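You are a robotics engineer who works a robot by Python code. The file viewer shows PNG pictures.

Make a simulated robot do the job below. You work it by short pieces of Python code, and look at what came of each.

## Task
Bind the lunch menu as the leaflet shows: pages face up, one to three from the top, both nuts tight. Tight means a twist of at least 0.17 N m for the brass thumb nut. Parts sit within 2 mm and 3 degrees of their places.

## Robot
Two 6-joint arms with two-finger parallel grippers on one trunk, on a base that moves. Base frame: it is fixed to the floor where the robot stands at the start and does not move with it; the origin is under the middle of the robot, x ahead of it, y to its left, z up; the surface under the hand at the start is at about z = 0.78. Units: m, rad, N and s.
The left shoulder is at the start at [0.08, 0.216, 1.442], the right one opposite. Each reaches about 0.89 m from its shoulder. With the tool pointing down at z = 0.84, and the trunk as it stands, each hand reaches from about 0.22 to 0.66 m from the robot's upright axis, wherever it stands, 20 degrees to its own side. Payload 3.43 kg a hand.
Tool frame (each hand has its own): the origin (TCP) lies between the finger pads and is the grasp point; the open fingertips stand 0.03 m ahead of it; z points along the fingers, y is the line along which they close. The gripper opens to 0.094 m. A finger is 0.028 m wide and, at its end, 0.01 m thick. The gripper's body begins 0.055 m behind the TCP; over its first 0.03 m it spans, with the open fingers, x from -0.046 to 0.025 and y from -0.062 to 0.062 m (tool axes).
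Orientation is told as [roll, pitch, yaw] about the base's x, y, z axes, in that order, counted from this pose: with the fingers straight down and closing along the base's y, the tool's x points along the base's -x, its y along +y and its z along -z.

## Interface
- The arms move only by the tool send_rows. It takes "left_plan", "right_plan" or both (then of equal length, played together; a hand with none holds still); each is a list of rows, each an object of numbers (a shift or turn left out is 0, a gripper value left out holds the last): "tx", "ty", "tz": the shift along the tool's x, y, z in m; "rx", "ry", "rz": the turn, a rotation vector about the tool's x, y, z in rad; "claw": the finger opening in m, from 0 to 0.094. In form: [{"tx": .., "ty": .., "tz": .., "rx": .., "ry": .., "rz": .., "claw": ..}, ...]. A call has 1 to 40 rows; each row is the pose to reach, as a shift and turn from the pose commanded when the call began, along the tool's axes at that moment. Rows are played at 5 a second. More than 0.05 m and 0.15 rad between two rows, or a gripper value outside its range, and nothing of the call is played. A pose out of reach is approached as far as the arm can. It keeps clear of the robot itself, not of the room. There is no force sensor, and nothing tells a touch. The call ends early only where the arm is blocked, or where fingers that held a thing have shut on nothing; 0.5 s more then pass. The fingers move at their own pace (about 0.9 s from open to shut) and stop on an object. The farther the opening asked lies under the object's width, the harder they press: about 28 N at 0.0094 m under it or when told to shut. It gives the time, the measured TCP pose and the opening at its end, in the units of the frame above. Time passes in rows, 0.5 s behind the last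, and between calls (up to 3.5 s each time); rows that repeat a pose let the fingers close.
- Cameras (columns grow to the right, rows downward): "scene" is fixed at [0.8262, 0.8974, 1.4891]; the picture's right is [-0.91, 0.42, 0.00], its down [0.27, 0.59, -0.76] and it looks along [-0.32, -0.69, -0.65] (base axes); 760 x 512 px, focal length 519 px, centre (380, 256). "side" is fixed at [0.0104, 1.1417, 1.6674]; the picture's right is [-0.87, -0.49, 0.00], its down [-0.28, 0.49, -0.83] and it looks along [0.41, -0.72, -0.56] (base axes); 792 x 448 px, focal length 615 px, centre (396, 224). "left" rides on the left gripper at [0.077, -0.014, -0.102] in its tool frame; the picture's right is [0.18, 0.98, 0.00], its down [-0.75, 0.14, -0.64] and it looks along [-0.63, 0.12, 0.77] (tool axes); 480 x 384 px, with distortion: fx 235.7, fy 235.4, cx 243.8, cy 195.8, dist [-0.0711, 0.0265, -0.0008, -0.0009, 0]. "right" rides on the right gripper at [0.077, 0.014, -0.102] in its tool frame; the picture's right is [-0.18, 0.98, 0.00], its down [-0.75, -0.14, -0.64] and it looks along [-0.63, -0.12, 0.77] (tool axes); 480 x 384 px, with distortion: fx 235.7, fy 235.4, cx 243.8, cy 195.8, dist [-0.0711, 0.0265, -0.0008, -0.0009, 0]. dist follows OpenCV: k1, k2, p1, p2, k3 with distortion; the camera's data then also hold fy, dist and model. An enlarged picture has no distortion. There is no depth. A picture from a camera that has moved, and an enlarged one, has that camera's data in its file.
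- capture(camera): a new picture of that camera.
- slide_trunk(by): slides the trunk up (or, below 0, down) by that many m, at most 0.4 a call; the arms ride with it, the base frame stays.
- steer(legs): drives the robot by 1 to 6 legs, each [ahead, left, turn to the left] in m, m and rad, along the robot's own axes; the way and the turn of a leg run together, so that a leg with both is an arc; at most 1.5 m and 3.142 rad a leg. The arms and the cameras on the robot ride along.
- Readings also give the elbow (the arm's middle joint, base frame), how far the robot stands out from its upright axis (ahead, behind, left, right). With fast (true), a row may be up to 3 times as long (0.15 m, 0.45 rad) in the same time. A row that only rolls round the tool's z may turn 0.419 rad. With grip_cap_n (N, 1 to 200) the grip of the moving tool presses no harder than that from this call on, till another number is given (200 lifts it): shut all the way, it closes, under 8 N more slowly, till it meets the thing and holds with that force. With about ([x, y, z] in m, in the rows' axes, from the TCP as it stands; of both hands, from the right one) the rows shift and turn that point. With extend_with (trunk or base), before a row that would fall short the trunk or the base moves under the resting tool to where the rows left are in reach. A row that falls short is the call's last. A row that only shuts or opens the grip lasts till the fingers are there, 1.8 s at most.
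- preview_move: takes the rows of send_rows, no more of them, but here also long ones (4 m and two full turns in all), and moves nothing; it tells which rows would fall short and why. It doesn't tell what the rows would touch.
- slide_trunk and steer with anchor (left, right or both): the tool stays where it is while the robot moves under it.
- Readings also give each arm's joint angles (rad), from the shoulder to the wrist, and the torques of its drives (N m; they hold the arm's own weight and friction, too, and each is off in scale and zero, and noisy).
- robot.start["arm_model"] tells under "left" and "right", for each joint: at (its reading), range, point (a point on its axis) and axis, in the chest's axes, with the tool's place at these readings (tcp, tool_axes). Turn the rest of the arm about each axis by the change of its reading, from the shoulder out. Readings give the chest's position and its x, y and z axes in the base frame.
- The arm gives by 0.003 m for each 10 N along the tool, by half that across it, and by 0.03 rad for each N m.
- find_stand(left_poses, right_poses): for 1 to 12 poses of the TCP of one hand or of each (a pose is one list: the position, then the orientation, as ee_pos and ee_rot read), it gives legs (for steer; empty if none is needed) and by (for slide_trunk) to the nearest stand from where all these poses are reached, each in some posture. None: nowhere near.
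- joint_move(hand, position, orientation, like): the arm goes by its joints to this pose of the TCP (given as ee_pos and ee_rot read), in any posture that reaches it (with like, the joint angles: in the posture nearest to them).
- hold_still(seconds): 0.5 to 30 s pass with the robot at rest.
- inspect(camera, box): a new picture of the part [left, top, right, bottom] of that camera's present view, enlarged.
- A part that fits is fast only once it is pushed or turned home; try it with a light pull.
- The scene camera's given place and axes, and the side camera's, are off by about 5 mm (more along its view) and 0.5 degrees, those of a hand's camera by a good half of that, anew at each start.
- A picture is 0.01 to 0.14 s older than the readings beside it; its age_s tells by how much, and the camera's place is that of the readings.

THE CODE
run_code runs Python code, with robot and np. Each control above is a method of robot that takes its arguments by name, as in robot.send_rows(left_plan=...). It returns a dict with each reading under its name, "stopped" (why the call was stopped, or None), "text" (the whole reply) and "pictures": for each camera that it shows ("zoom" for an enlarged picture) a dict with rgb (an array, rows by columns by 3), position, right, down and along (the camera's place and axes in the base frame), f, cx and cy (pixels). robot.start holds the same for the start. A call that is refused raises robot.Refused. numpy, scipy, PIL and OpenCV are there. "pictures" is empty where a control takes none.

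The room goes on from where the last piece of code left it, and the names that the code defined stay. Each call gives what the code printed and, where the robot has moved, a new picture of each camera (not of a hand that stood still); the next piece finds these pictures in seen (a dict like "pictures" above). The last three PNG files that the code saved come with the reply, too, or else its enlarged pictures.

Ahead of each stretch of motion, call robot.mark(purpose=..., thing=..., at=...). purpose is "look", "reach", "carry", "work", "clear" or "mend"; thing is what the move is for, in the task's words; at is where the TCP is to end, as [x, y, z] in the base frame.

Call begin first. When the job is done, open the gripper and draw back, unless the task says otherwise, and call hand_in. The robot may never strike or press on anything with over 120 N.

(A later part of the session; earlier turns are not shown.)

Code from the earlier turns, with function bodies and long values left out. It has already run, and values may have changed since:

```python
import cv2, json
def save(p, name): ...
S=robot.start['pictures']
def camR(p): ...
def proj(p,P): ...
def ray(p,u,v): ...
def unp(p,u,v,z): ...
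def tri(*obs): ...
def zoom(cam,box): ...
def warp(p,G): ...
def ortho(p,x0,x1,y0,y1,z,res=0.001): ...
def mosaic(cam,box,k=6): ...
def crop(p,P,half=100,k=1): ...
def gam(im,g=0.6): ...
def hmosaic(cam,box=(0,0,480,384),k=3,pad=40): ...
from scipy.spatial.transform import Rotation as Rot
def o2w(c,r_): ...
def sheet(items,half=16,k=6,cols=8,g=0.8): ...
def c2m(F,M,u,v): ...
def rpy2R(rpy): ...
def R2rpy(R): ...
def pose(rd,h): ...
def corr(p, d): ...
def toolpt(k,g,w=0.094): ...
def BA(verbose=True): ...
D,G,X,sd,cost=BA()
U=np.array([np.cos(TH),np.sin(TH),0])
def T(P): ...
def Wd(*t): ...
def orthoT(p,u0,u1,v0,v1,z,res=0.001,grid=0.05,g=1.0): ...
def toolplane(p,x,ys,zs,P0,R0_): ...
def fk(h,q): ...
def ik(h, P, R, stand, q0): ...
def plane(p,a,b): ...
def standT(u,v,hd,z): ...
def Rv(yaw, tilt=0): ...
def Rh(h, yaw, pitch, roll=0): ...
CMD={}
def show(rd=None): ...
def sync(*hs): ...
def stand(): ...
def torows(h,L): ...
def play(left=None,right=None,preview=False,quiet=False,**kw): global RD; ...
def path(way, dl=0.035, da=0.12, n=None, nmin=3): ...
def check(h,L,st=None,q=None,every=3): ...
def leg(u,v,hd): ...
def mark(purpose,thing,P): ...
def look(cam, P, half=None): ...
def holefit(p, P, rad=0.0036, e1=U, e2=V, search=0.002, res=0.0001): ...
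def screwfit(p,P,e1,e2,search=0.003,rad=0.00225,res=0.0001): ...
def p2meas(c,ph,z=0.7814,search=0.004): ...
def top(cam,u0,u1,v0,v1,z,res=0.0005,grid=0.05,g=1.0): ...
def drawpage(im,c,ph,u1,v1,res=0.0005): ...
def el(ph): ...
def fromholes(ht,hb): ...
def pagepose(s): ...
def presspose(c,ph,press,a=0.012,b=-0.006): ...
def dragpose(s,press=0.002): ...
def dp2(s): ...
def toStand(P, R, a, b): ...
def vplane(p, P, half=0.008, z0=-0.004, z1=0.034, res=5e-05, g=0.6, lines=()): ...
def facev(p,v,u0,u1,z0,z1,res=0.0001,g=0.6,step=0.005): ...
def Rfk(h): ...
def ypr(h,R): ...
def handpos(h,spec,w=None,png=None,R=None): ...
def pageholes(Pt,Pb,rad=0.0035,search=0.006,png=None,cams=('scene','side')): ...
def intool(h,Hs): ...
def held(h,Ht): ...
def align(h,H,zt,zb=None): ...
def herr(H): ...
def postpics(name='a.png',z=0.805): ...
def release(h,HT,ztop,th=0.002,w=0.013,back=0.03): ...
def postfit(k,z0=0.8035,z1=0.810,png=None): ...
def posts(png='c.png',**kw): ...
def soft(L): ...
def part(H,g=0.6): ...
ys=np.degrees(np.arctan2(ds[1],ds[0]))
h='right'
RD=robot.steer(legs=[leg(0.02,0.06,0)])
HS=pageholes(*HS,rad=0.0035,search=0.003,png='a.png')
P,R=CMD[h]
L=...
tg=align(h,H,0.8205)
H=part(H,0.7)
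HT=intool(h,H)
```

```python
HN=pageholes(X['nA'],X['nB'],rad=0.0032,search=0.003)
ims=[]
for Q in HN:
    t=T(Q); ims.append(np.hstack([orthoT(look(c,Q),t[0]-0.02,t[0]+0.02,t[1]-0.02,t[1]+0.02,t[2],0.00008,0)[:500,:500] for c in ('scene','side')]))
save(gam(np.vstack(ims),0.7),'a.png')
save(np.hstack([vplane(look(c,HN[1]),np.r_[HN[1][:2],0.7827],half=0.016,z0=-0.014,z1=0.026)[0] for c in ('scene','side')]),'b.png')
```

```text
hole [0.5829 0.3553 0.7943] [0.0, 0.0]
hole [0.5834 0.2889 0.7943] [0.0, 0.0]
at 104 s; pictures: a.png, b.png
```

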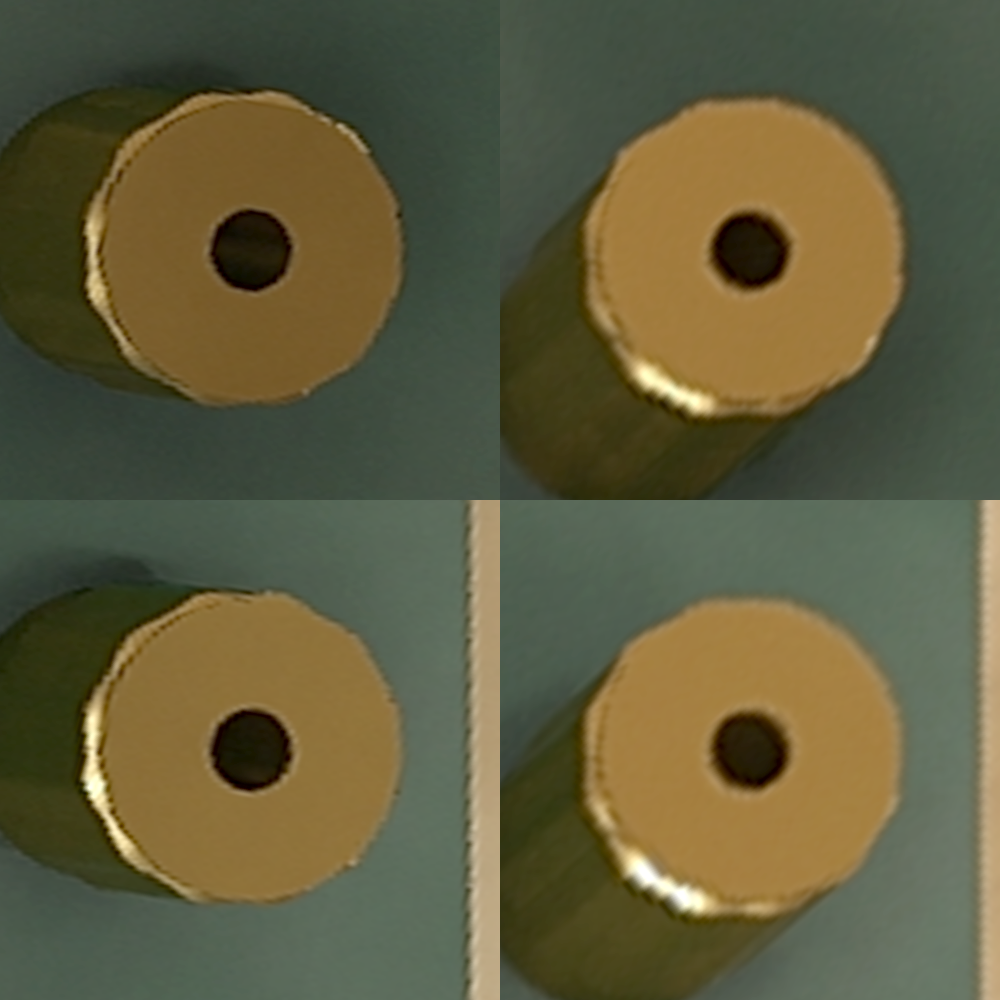

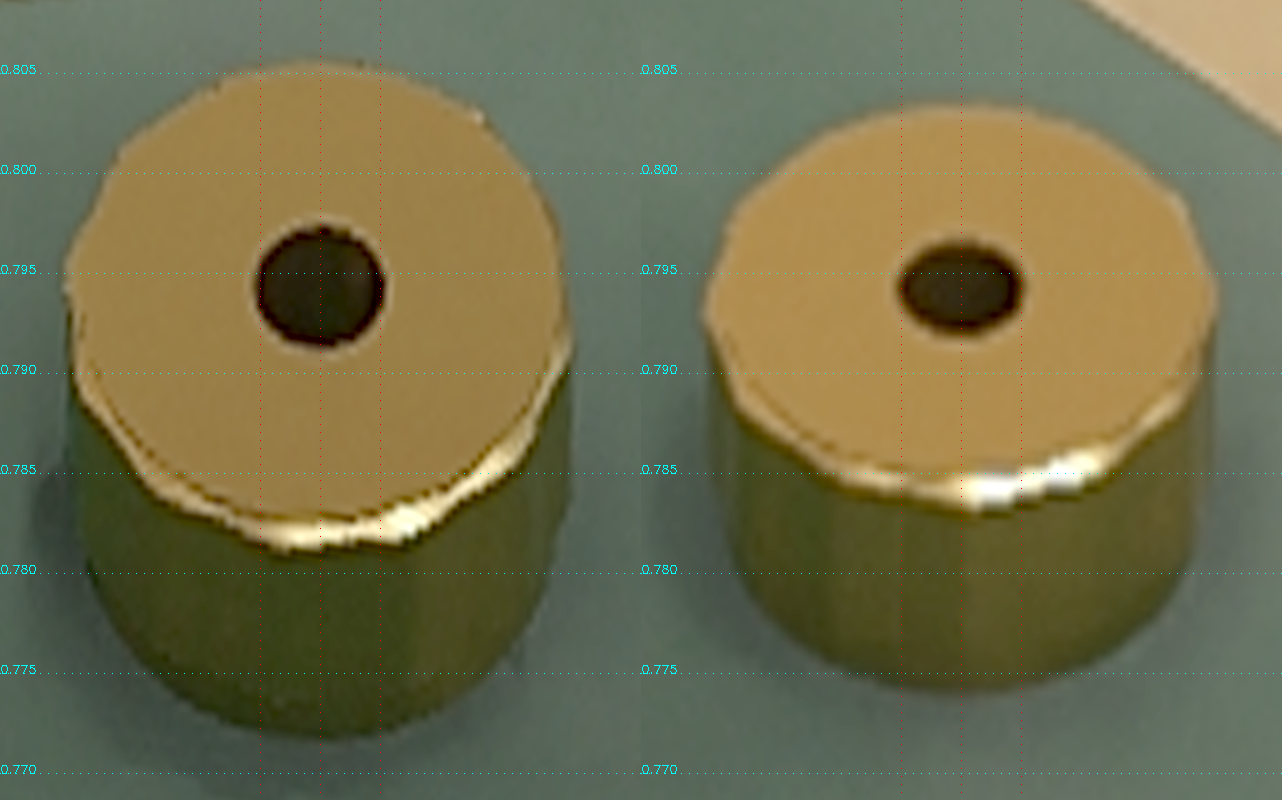

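```python
PT={'t':Wd(0.4701,0.0822,0.813),'b':Wd(0.3105,0.0822,0.813)}
P,R=CMD['right']; park=Wd(0.40,-0.25,0.905)
mark('clear','binding strip',park)
play(right=[(P,R,0.036),(P+[0,0,0.006],R,None),(P+[0,0,0.022],R,None),(P+Wd(0,-0.006,0.042),R,None)],quiet=True)
h='left'; THING='thumb nut'
N=HN[1]
mark('reach','brass thumb nut',np.r_[N[:2],0.815])
LL=soft(path([(*CMD['left'],0.0122),(np.r_[N[:2],0.832],Rv(0),0.042)],dl=0.04,da=0.135))
LR=path([(*CMD['right'],None),(Wd(0.392,0.03,0.895),Rv(0),None),(park,Rv(0),None)])
play(left=LL,right=LR)
Pm=handpos('left',{'scene':['sm','sp','c1'],'side':['sm','sp','b1','b2','b4']},png='b.png'); print(T(Pm-CMD[h][0]))
def rerr(h): return (T(Rot.from_matrix(Rfk(h)[1]@CMD[h][1].T).as_rotvec())*1000).round(1),(T(Rot.from_matrix(pose(RD,h)[1]@CMD[h][1].T).as_rotvec())*1000).round(1)
print(rerr(h))
def toolcam(h,box):
    # enlarged hand picture with the camera given in the tool frame
    z=zoom(h,box); P0,R0=pose(robot.start,h); c=corr(S[h],D[h]); q=dict(z)
    q['position']=R0.T@(c['position']-P0); q['right'],q['down'],q['along']=camR(c)@R0; q['cx']-=0.5;q['cy']-=0.5; return q
ex,ey,ez=np.eye(3)
def nutintool(zt,png='a.png',search=0.004):
    q=toolcam('left',[195,100,305,188]); Q,uv,rr,s_=holefit(q,np.array([0,0,zt]),0.0032,ex,ey,search=search)
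    im=gam(q['rgb'],0.7).copy(); cv2.drawMarker(im,tuple(np.round(uv).astype(int)),(255,0,0),0,9)
    if png: save(im,png)
    print('nut in tool mm',(Q*1000).round(2),round(rr*1000,2),round(s_,2)); return Q
Q=nutintool(Pm[2]-N[2]); print('from fixed cams',CMD[h][1].T@(N-Pm))
```

```text
t 109.6 stopped: None | base [0.0219 0.0652] 0.16 chest z 1.4107
left T[0.5819 0.2881 0.8313] w 0.0414 q [ 0.02  0.36  0.    1.18 -0.   -1.54 -0.02] tq [-0.27 12.86 -0.52  8.77  0.19 -0.02  0.1 ] dP [-1.5 -0.7 -0.7] dR [3.  0.  2.9]
right T[ 0.3993 -0.2532  0.9061] w 0.0357 q [ 0.33 -0.1   0.    2.    0.   -1.89 -0.33] tq [-0.45  8.35 -0.19  7.11 -0.01  0.16  0.01] dP [-0.7 -3.2  1.1] dR [-0.   3.   1.9]
left seen - read [-0.73  0.44  1.85] ['scsm', 'scsp', 'sib1', 'sib2', 'sib4'] res [ 0.3 -0.2 -0.4 -0.1  0.3 -0.2  0.3  0.3 -1.1  0.3] T [0.5812 0.2886 0.8332]
[-0.0022 -0.0003  0.0012]
(array([2.2, 1.6, 4.7]), array([3. , 0. , 2.9]))
nut in tool mm [-2.73 -0.03 38.86] 3.17 0.5
from fixed cams [-0.0022  0.0003  0.0389]
at 110 s; pictures: scene, right, left, side, b.png, a.png
```

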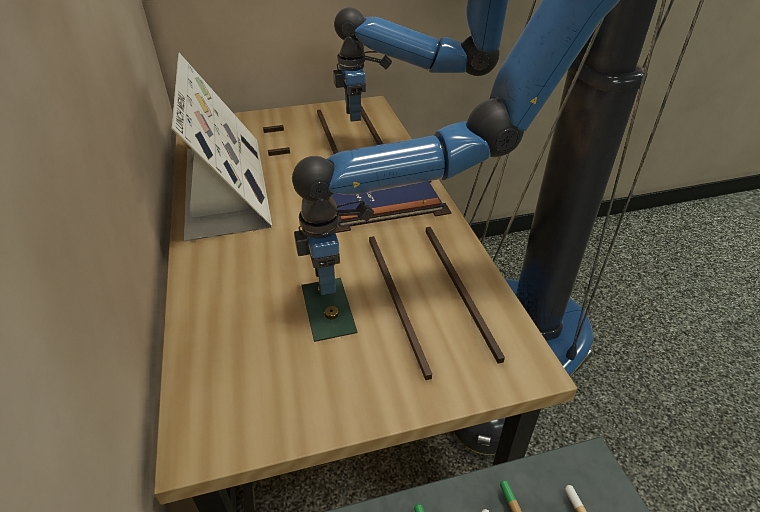

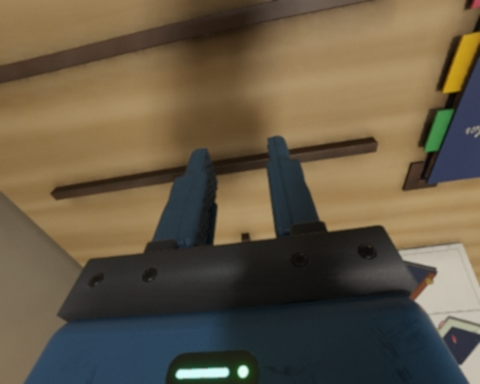

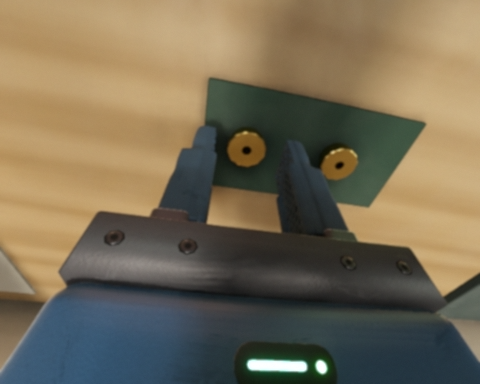

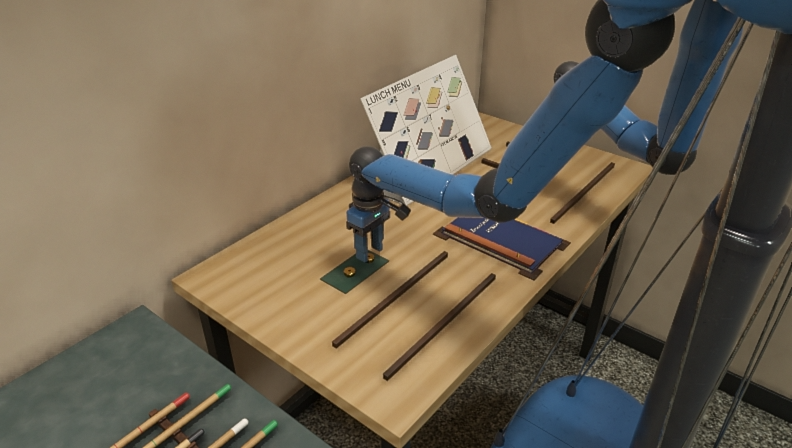

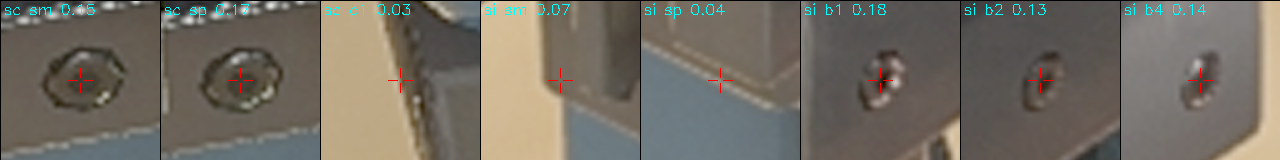

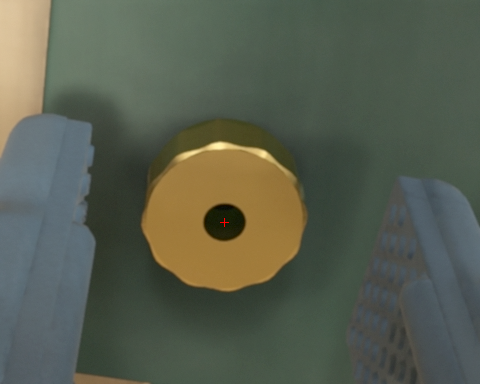

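```python
CMD[h]=(Wd(0.5810,0.2887,0.8329),Rot.from_rotvec(Wd(0.0023,0.0008,0.0036)).as_matrix()@CMD[h][1])
Pg=np.r_[N[:2],0.815]
play(left=path([(*CMD[h],0.042),(Pg,Rv(0),0.034)],n=4))
SPV={'scene':['sm','sp'],'side':['b1','b2','b4']}
Pm=handpos('left',SPV,R=CMD[h][1]); print(T(Pm-CMD[h][0]),rerr(h))
Q=nutintool(Pm[2]-N[2]); print('from fixed cams',CMD[h][1].T@(N-Pm))
```

```text
t 110.8 stopped: None | base [0.0219 0.0653] 0.16 chest z 1.4107
left T[0.5865 0.2895 0.8138] w 0.0344 q [ 0.02  0.38  0.    1.09 -0.   -1.47 -0.02] tq [-0.4  13.04 -0.38  8.6   0.09 -0.03  0.02] dP [ 3.1  0.6 -1.2] dR [ 2.  -0.  -2.1]
right T[ 0.3995 -0.2532  0.9061] w 0.0357 q [ 0.33 -0.1   0.    2.    0.   -1.89 -0.33] tq [ 0.01  8.16 -0.72  6.54  0.06  0.19  0.1 ] dP [-0.5 -3.2  1.1] dR [-0.   3.   1.9]
left seen - read [-1.98 -0.58  0.56] ['scsm', 'scsp', 'sib1', 'sib2', 'sib4'] res [ 0.1  0.5  0.1  0.8  1.  -0.8  0.3 -0.5 -0.6 -0.1] T [0.5845 0.2889 0.8144]
[ 0.0011  0.     -0.0006] (array([ 2.2, -2.3, -2.4]), array([ 2. , -0. , -2.1]))
nut in tool mm [ 0.43 -0.48 20.06] 3.18 0.51
from fixed cams [ 0.0011 -0.      0.0201]
at 111 s; pictures: scene, left, side, a.png
```

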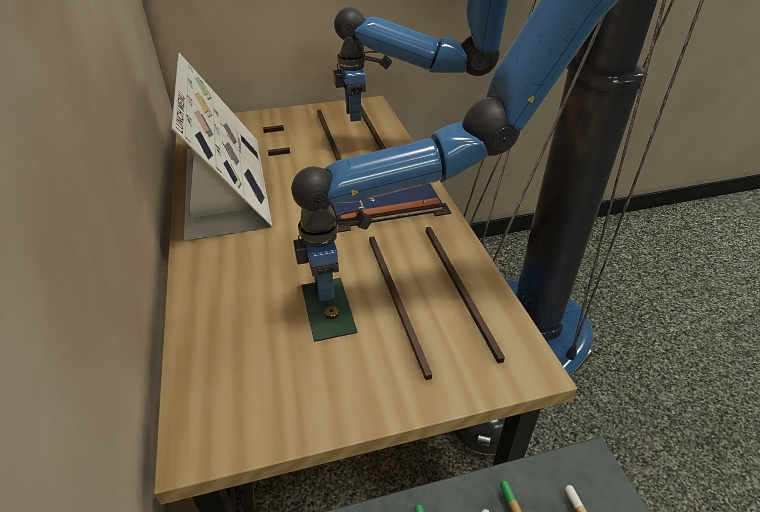

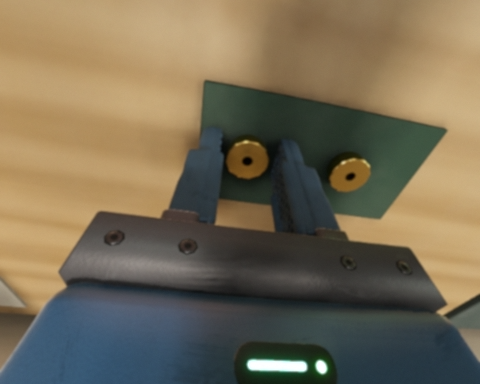

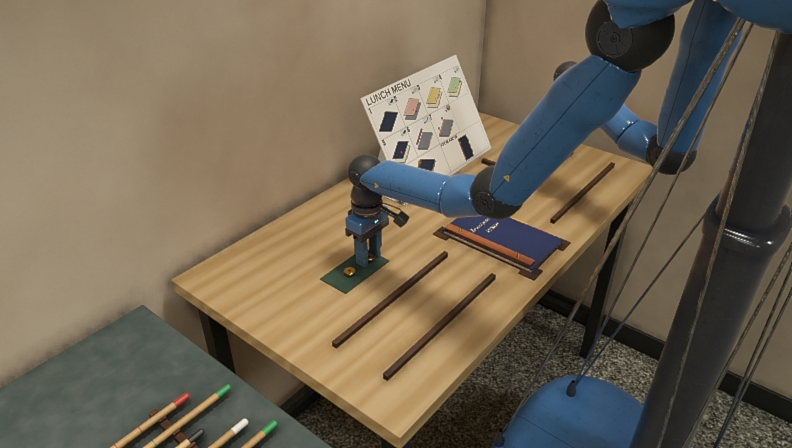

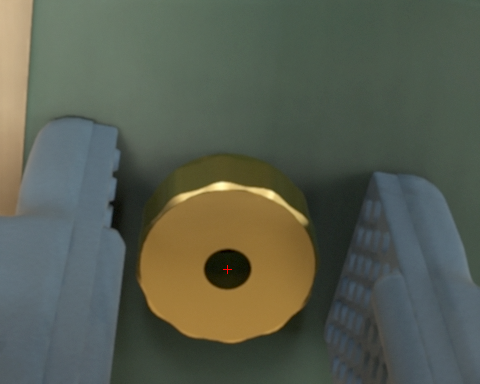

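```python
Pg=Pg-0.0007*U
play(left=[(Pg,Rv(0),None),(Pg,Rv(0),0.0)],grip_cap_n=16)
Pm=handpos('left',SPV,R=CMD[h][1]); zt=Pm[2]-N[2]; print(T(Pm-CMD[h][0]))
Q=nutintool(zt,'b.png')
```

```text
t 112.1 stopped: None | base [0.0219 0.0652] 0.16 chest z 1.4107
left T[0.5835 0.2882 0.814 ] w 0.0232 q [ 0.02  0.38  0.    1.09  0.   -1.47 -0.02] tq [-0.36 12.85 -0.38  8.6   0.11  0.01  0.02] dP [ 0.8 -0.7 -1. ] dR [ 0.   0.  -2.1]
right T[ 0.3994 -0.2533  0.9061] w 0.0357 q [ 0.33 -0.1   0.    2.    0.   -1.89 -0.33] tq [-0.64  8.3  -0.84  7.3  -0.01  0.17  0.05] dP [-0.6 -3.3  1.1] dR [-0.   3.   1.9]
left seen - read [0.24 0.41 0.35] ['scsm', 'scsp', 'sib1', 'sib2', 'sib4'] res [ 0.3 -0.  -0.3  0.1  0.6 -0.2  0.2 -0.2 -1.   0.2] T [0.5838 0.2886 0.8143]
[ 0.0011 -0.0003 -0.0007]
nut in tool mm [ 0.3   0.   20.05] 3.2 0.5
at 112 s; pictures: scene, left, side, b.png
```

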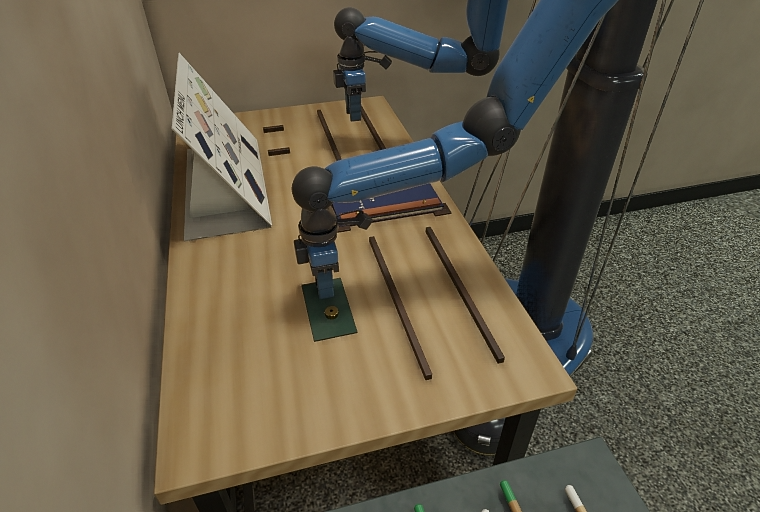

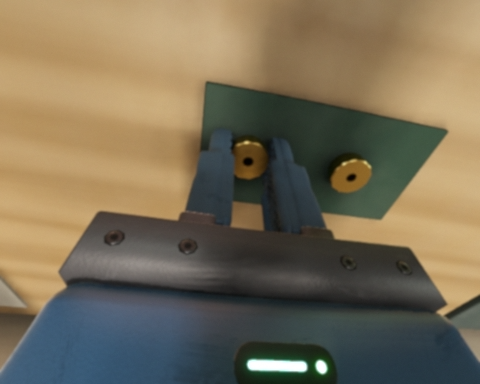

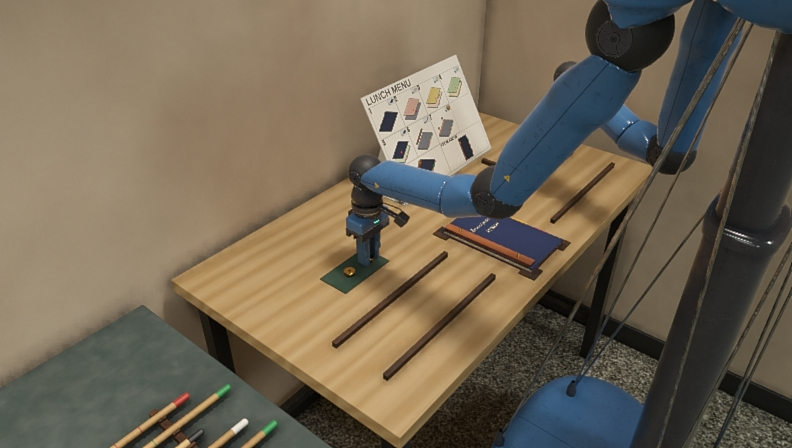

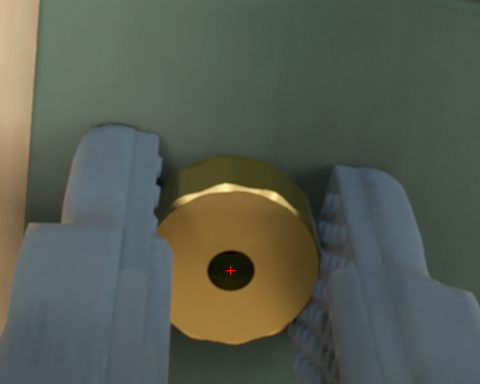

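```python
posts(z0=0.8055,z1=0.8105)
K='t'; yaw=110; P,R=CMD[h]; ZT=0.020
tg=np.r_[PT[K][:2],0.849]
mark('carry','brass thumb nut',tg-[0,0,0.006])
L=soft(path([(P,R,None),(P+Wd(-0.002,-0.004,0.022),Rv(6),None),((P+tg)/2+[0,0,0.03],Rv(55),None),(tg+Wd(0.004,0.008,0.008),Rv(yaw-7),None),(tg,Rv(yaw),None)],da=0.14))
play(left=L)
def nutpos(P,search=0.005,png='a.png'):
    o=[];ims=[]
    for cam in ('scene','side'):
        p=look(cam,P); Q,uv,rr,s_=holefit(p,P,0.0032,search=search); o.append((p,*uv))
        c=crop(p,P-[0,0,0.008],90,4); im=gam(c['rgb'],0.65).copy(); cv2.drawMarker(im,tuple(np.round(proj(c,Q)).astype(int)),(255,0,0),0,9); cv2.putText(im,f'{rr*1000:.2f} {s_:.2f}',(5,20),0,0.6,(0,255,255)); ims.append(im)
    Q,e=tri(*o); print('nut top',T(Q),e,'off post mm',(T(Q-PT[K])*1000).round(2))
    if png: save(np.hstack(ims),png)
    return Q
Q=nutpos(tg-[0,0,ZT]); print(rerr(h)); nutintool(ZT,'b.png')
```

```text
posts [0.471  0.0803 0.813 ] [0.3104 0.0823 0.813 ] 0.1606
t 116.1 stopped: None | base [0.0219 0.0653] 0.16 chest z 1.4107
left T[0.4721 0.0823 0.8494] w 0.0231 q [-0.49  0.17  0.    1.5   0.   -1.67  2.4 ] tq [ 0.09 11.46 -0.53  8.53  0.2   0.07  0.01] dP [1.  2.  0.4] dR [-4.4  0.5 -6. ]
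right T[ 0.3994 -0.2533  0.9061] w 0.0357 q [ 0.33 -0.1   0.    2.    0.   -1.89 -0.33] tq [-1.15  7.73 -0.42  6.93 -0.03  0.26  0.03] dP [-0.6 -3.3  1.1] dR [-0.   3.   1.9]
nut top [0.4707 0.0815 0.8294] [0.0, 0.0] off post mm [-0.33  1.2  16.36]
(array([-4.7,  1.1, -7.6]), array([-4.4,  0.5, -6. ]))
nut in tool mm [ 0.35  0.   20.  ] 3.2 0.5
at 116 s; pictures: scene, left, side, c.png, a.png, b.png
```

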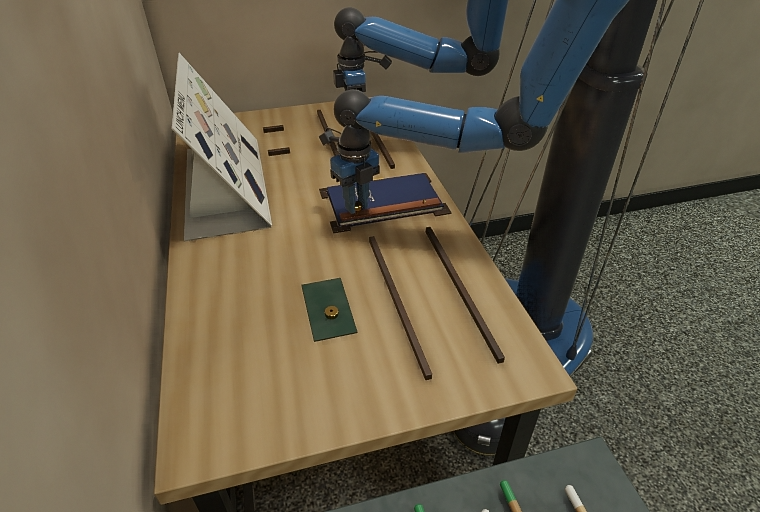

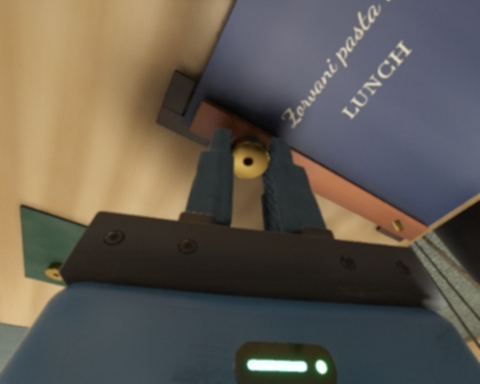

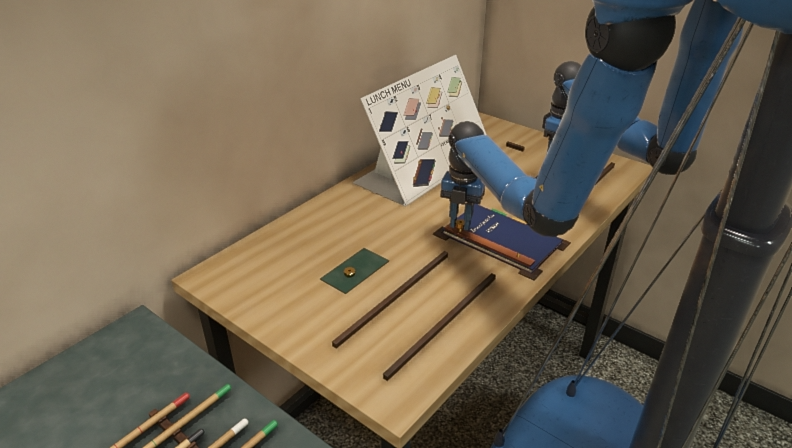

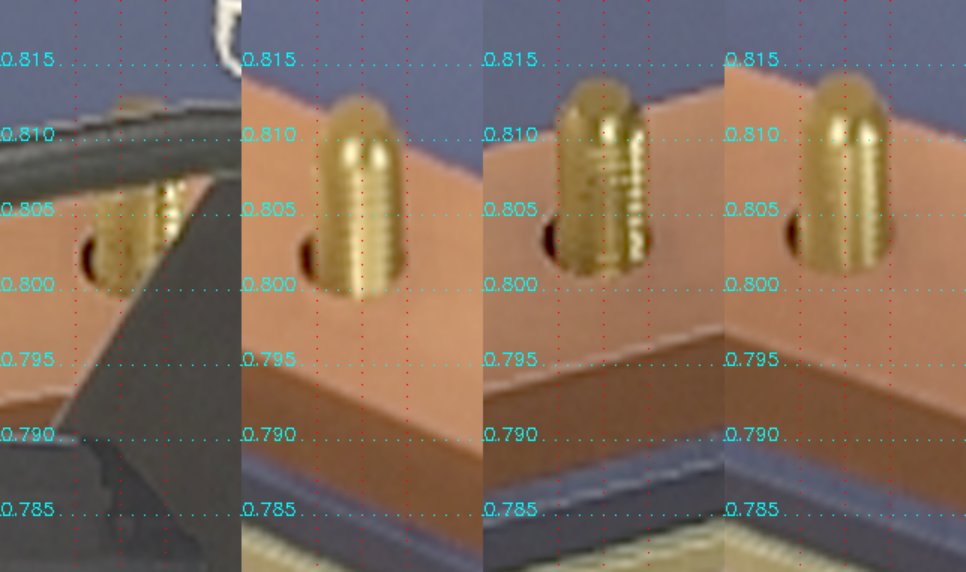

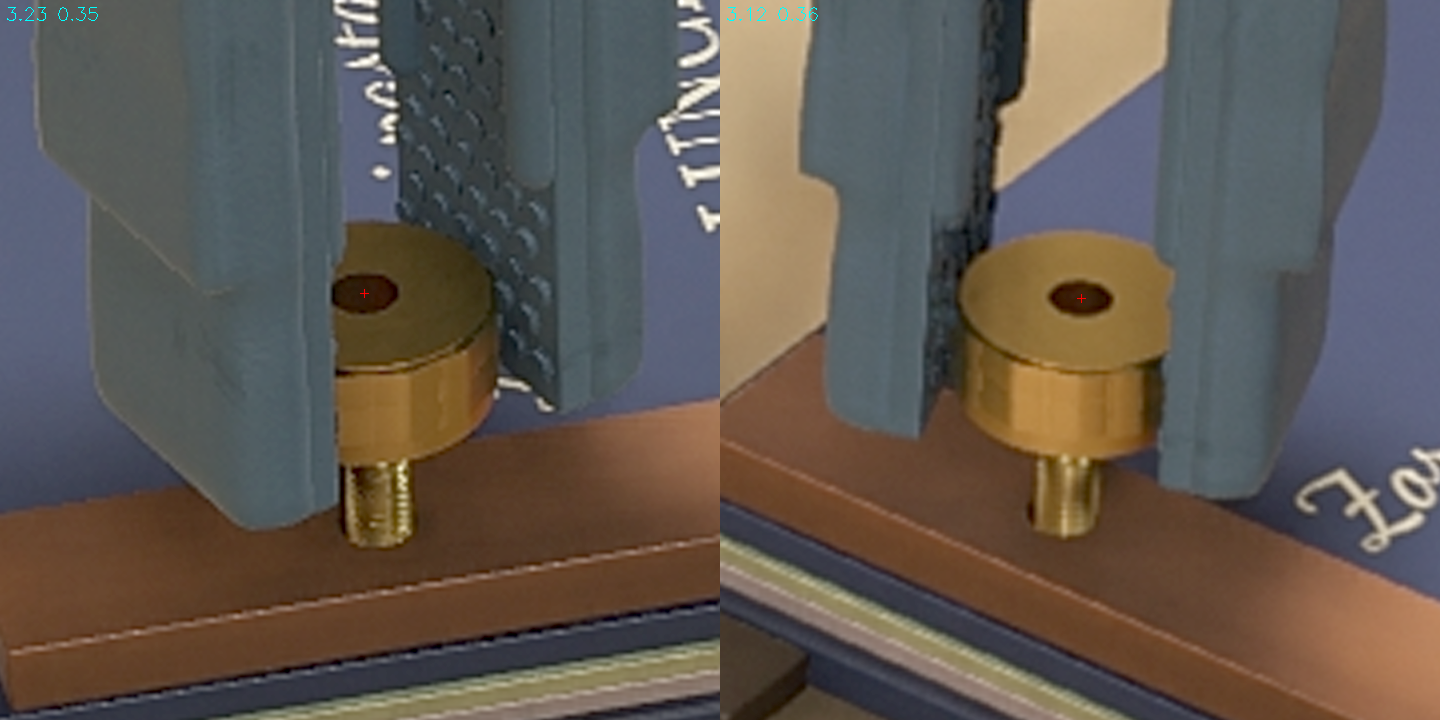

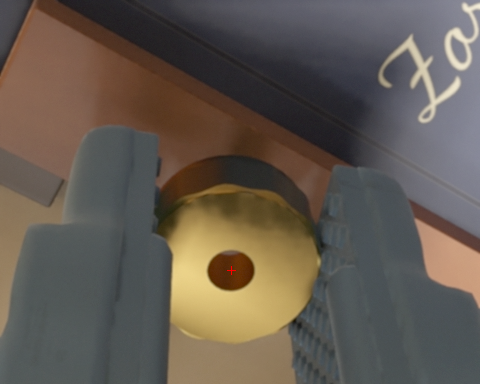

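```python
PT={'t':Wd(0.4701,0.0823,0.813),'b':Wd(0.3104,0.0823,0.813)}
Q=nutpos(Q,0.003,None); P,R=CMD[h]
d=np.r_[0.85*(PT[K]-Q)[:2],0.8256-Q[2]]
R=Rot.from_rotvec(Wd(0.002,0,0)).as_matrix()@R
play(left=path([(*CMD[h],None),(P+d,R,None)],n=2))
Q=nutpos(Q+d,0.003); print(rerr(h))
```

```text
nut top [0.4707 0.0815 0.8294] [0.0001, 0.0001] off post mm [ 0.6  -0.76 16.38]
t 116.8 stopped: None | base [0.0219 0.0652] 0.16 chest z 1.4107
left T[0.4704 0.0841 0.8453] w 0.0231 q [-0.49  0.17  0.    1.49 -0.   -1.66  2.41] tq [-0.34 10.97 -0.26  8.77  0.08 -0.03  0.04] dP [-0.2  3.1  0.1] dR [ 1.8 -1.8 -6. ]
right T[ 0.3995 -0.2532  0.9061] w 0.0357 q [ 0.33 -0.1   0.    2.    0.   -1.89 -0.33] tq [-0.53  7.81 -0.29  6.98  0.01  0.23  0.06] dP [-0.5 -3.2  1.1] dR [-0.   3.   1.9]
nut top [0.4703 0.0819 0.8257] [0.0, 0.0] off post mm [ 0.19 -0.44 12.74]
(array([ 0.8, -1.7, -5.8]), array([ 1.8, -1.8, -6. ]))
at 117 s; pictures: scene, left, side, a.png
```

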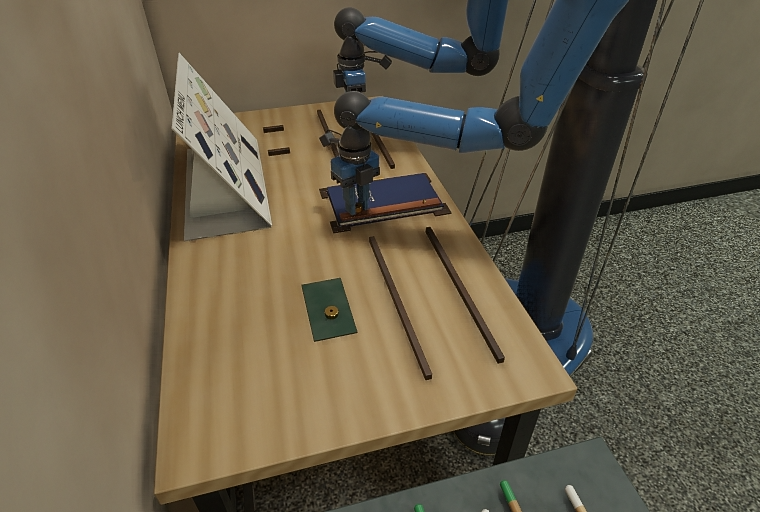

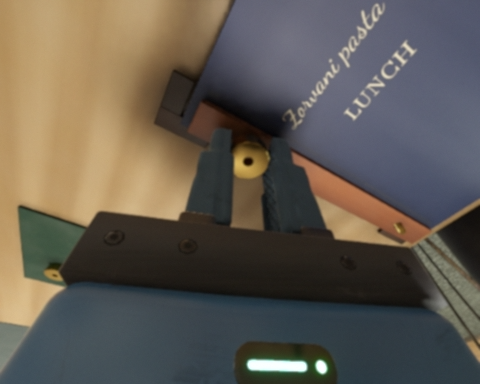

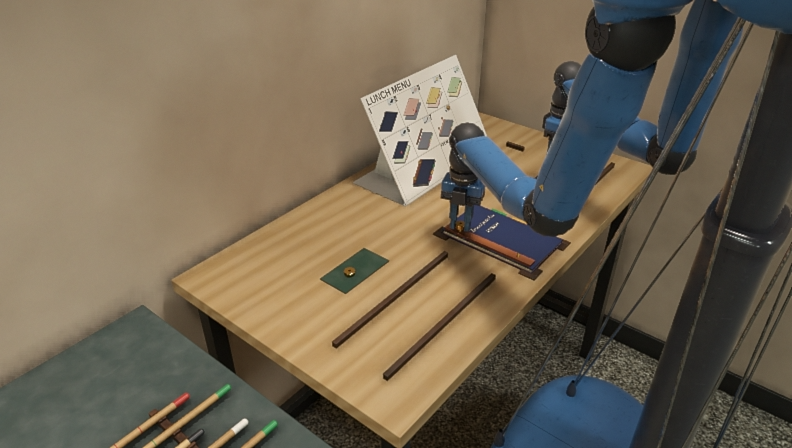

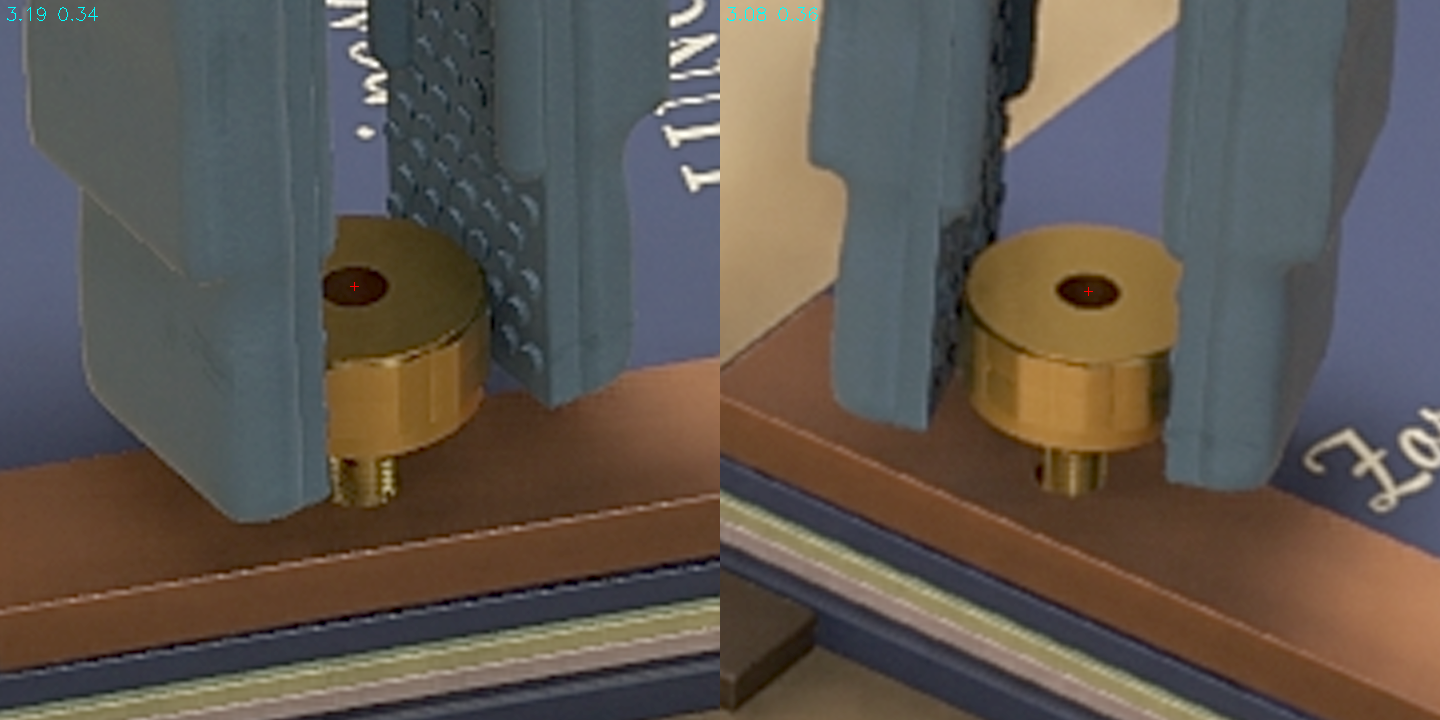

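```python
P,R=CMD[h]; d=np.r_[0.8*(PT[K]-Q)[:2],0]
play(left=[(P+d-[0,0,dz],R,None) for dz in (0.001,0.0027,0.0042)])
Q=nutpos(Q+d-[0,0,0.0035],0.003); print(rerr(h),'cmd z',CMD[h][0][2]); nutintool(ZT,'b.png')
```

```text
t 117.9 stopped: None | base [0.0219 0.0652] 0.16 chest z 1.4107
left T[0.4708 0.0829 0.8423] w 0.0231 q [-0.49  0.16  0.    1.48 -0.   -1.65  2.41] tq [-0.32 10.21 -0.37  9.05  0.1  -0.08  0.07] dP [0.4 1.6 1.3] dR [ 2.5 -3.7 -6. ]
right T[ 0.3995 -0.2532  0.9061] w 0.0357 q [ 0.33 -0.1   0.    2.    0.   -1.89 -0.33] tq [-0.36  7.85 -0.55  6.89  0.02  0.17  0.06] dP [-0.5 -3.2  1.1] dR [-0.   3.   1.9]
nut top [0.4703 0.0829 0.8218] [0.0, 0.0] off post mm [0.22 0.56 8.78]
(array([ 0.7, -1.7, -3.9]), array([ 2.5, -3.7, -6. ])) cmd z 0.8410169196257062
nut in tool mm [ 0.34  0.02 20.  ] 3.17 0.54
at 118 s; pictures: scene, left, side, a.png, b.png
```

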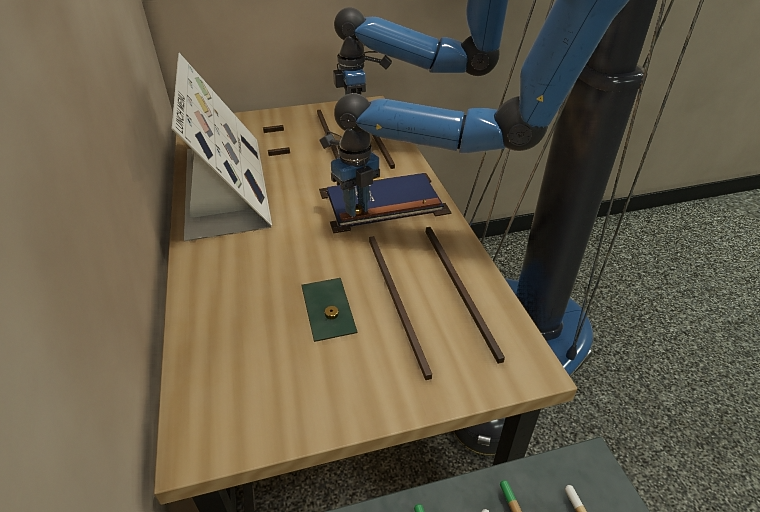

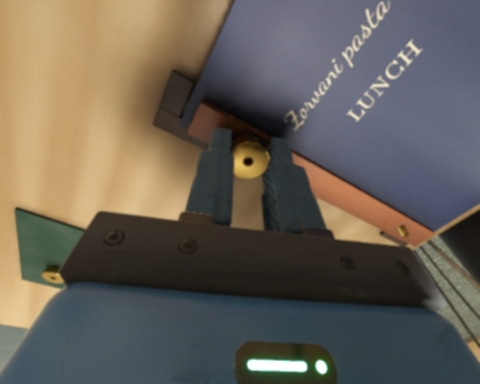

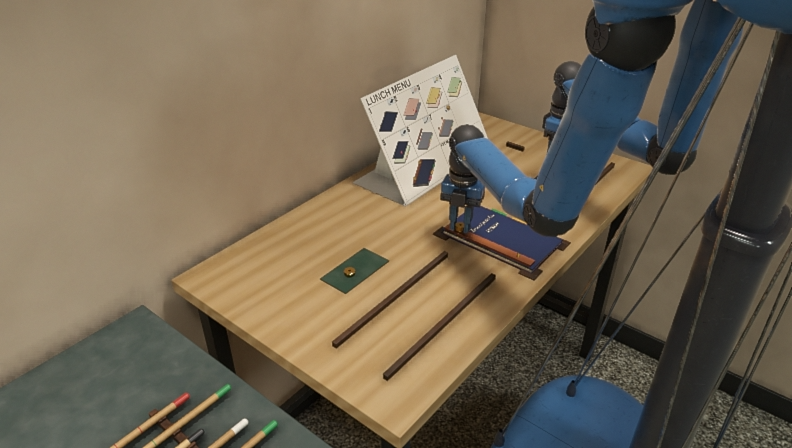

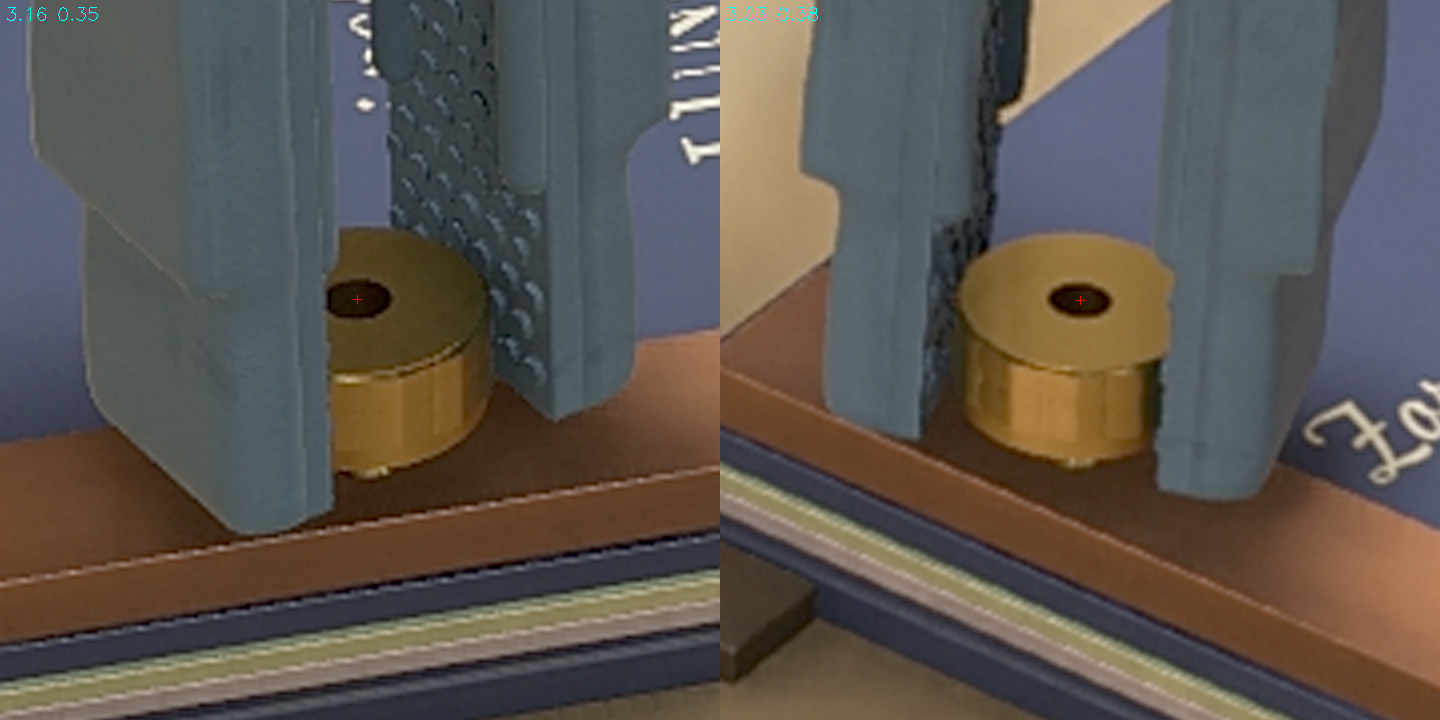

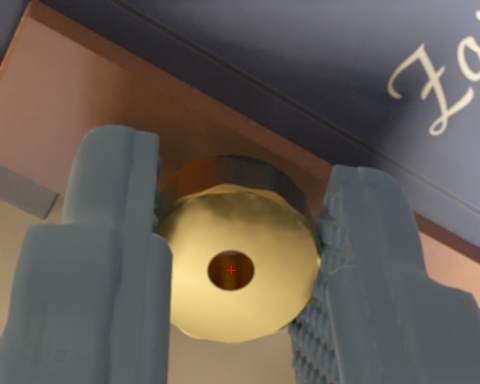

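```python
P,R=CMD[h]; d=np.r_[0.5*(PT[K]-Q)[:2],0]
play(left=[(P+d-[0,0,dz],R,None) for dz in (0.0008,0.0015)])
Q=nutpos(Q+d-[0,0,0.001],0.003); print(rerr(h),'cmd z',CMD[h][0][2]); nutintool(ZT,'b.png')
```

```text
t 118.5 stopped: None | base [0.0219 0.0652] 0.16 chest z 1.4107
left T[0.4714 0.0824 0.8389] w 0.0231 q [-0.49  0.17  0.    1.48 -0.   -1.64  2.41] tq [ 0.2  11.33 -0.63  8.5  -0.04  0.01  0.09] dP [ 1.1  1.4 -0.6] dR [ 1.8 -1.8 -6. ]
right T[ 0.3995 -0.2533  0.9061] w 0.0357 q [ 0.33 -0.1   0.    2.    0.   -1.89 -0.33] tq [ 0.    8.46 -0.18  6.95 -0.05  0.16  0.04] dP [-0.5 -3.3  1.1] dR [-0.   3.   1.9]
nut top [0.4703 0.0825 0.8196] [0.0001, 0.0001] off post mm [0.19 0.17 6.56]
(array([ 0.8, -1.7, -6. ]), array([ 1.8, -1.8, -6. ])) cmd z 0.8395169196257063
nut in tool mm [ 0.34  0.01 20.  ] 3.15 0.56
at 119 s; pictures: scene, side, a.png, b.png
```

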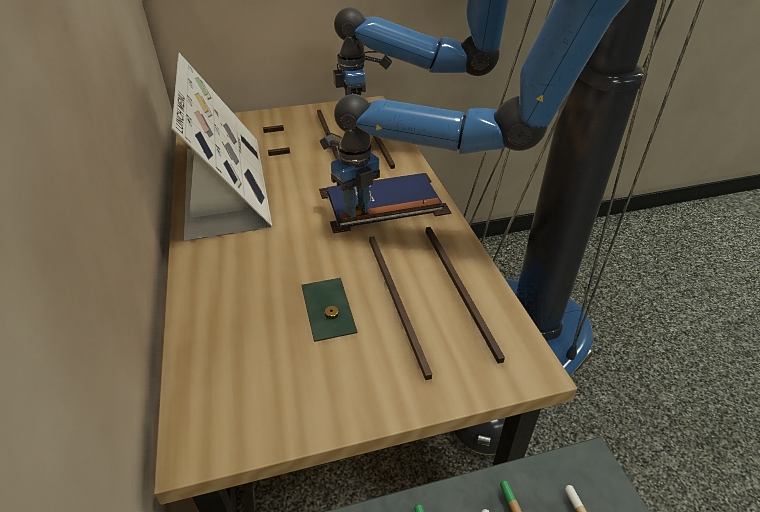

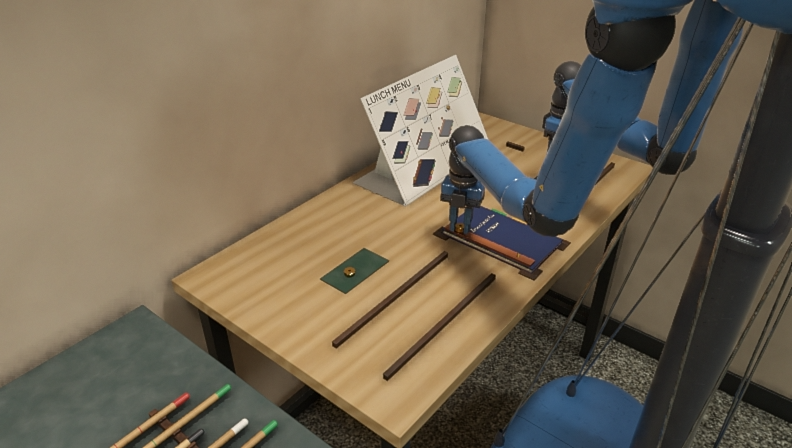

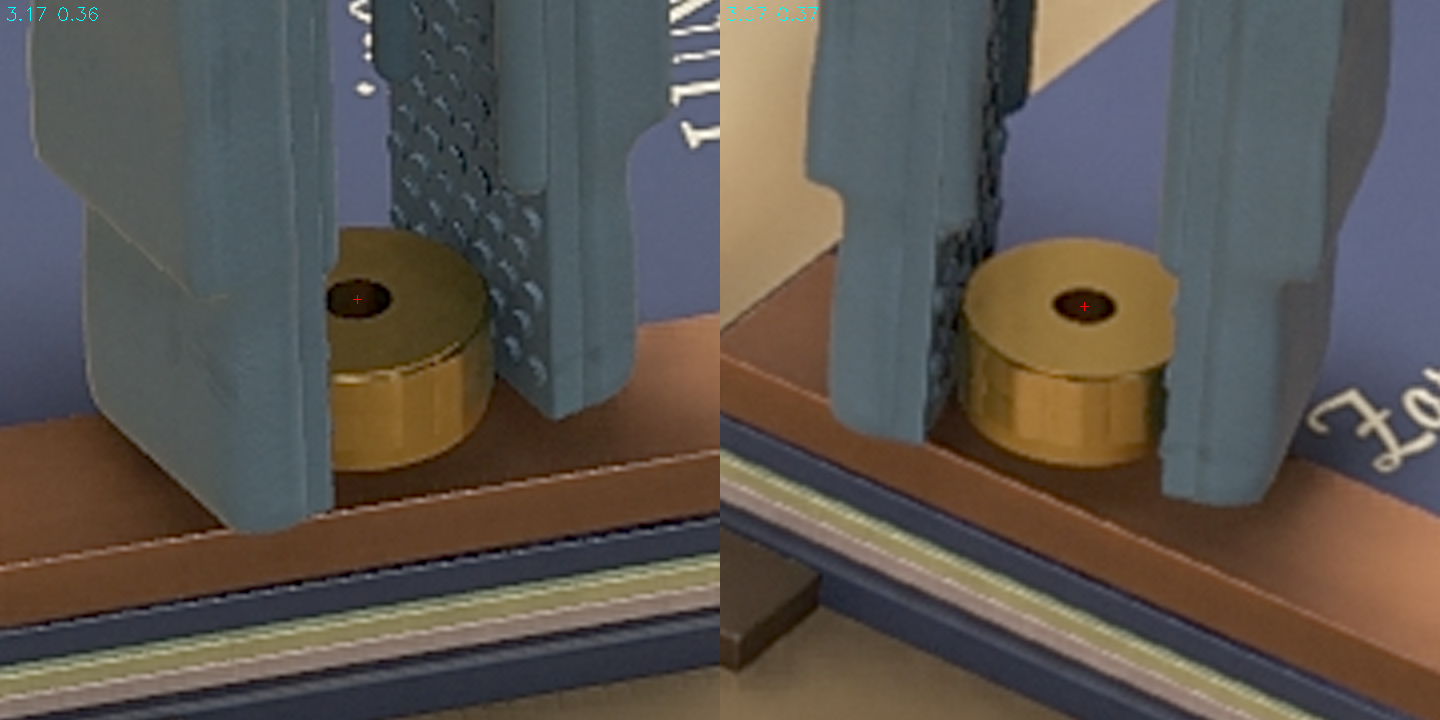

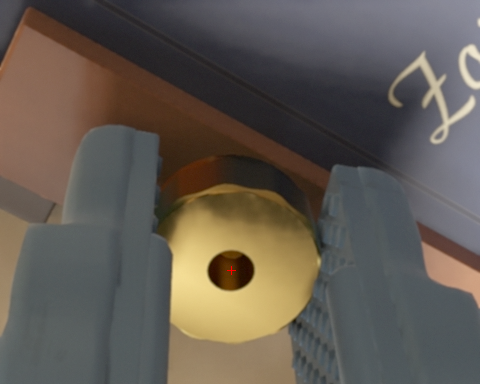

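```python
P,R=CMD[h]
play(left=[(P-[0,0,dz],R,None) for dz in (0.001,0.0023,0.0035)])
Q=nutpos(Q-[0,0,0.002],0.003); print(rerr(h),'cmd z',CMD[h][0][2]); nutintool(ZT,'b.png')
```

```text
t 119.2 stopped: None | base [0.0219 0.0652] 0.16 chest z 1.4097
left T[0.4712 0.0827 0.8382] w 0.0231 q [-0.49  0.17  0.    1.47 -0.   -1.64  2.4 ] tq [ 1.01  8.78 -0.67  6.93 -0.31  0.29  0.06] dP [0.9 1.7 2.2] dR [ 1.2  0.1 -6. ]
right T[ 0.3989 -0.2535  0.9063] w 0.0357 q [ 0.33 -0.1   0.    1.99  0.   -1.89 -0.33] tq [-0.59  7.84 -0.46  6.77  0.01  0.31  0.11] dP [-1.1 -3.5  1.3] dR [-0.   3.   1.9]
nut top [0.471  0.0823 0.8186] [0.0001, 0.0001] off post mm [ 0.94 -0.02  5.59]
(array([ 0.1, -1.9, -5.1]), array([ 1.2,  0.1, -6. ])) cmd z 0.8360169196257063
nut in tool mm [ 0.4  0.  20. ] 3.14 0.56
at 119 s; pictures: scene, side, a.png, b.png
```

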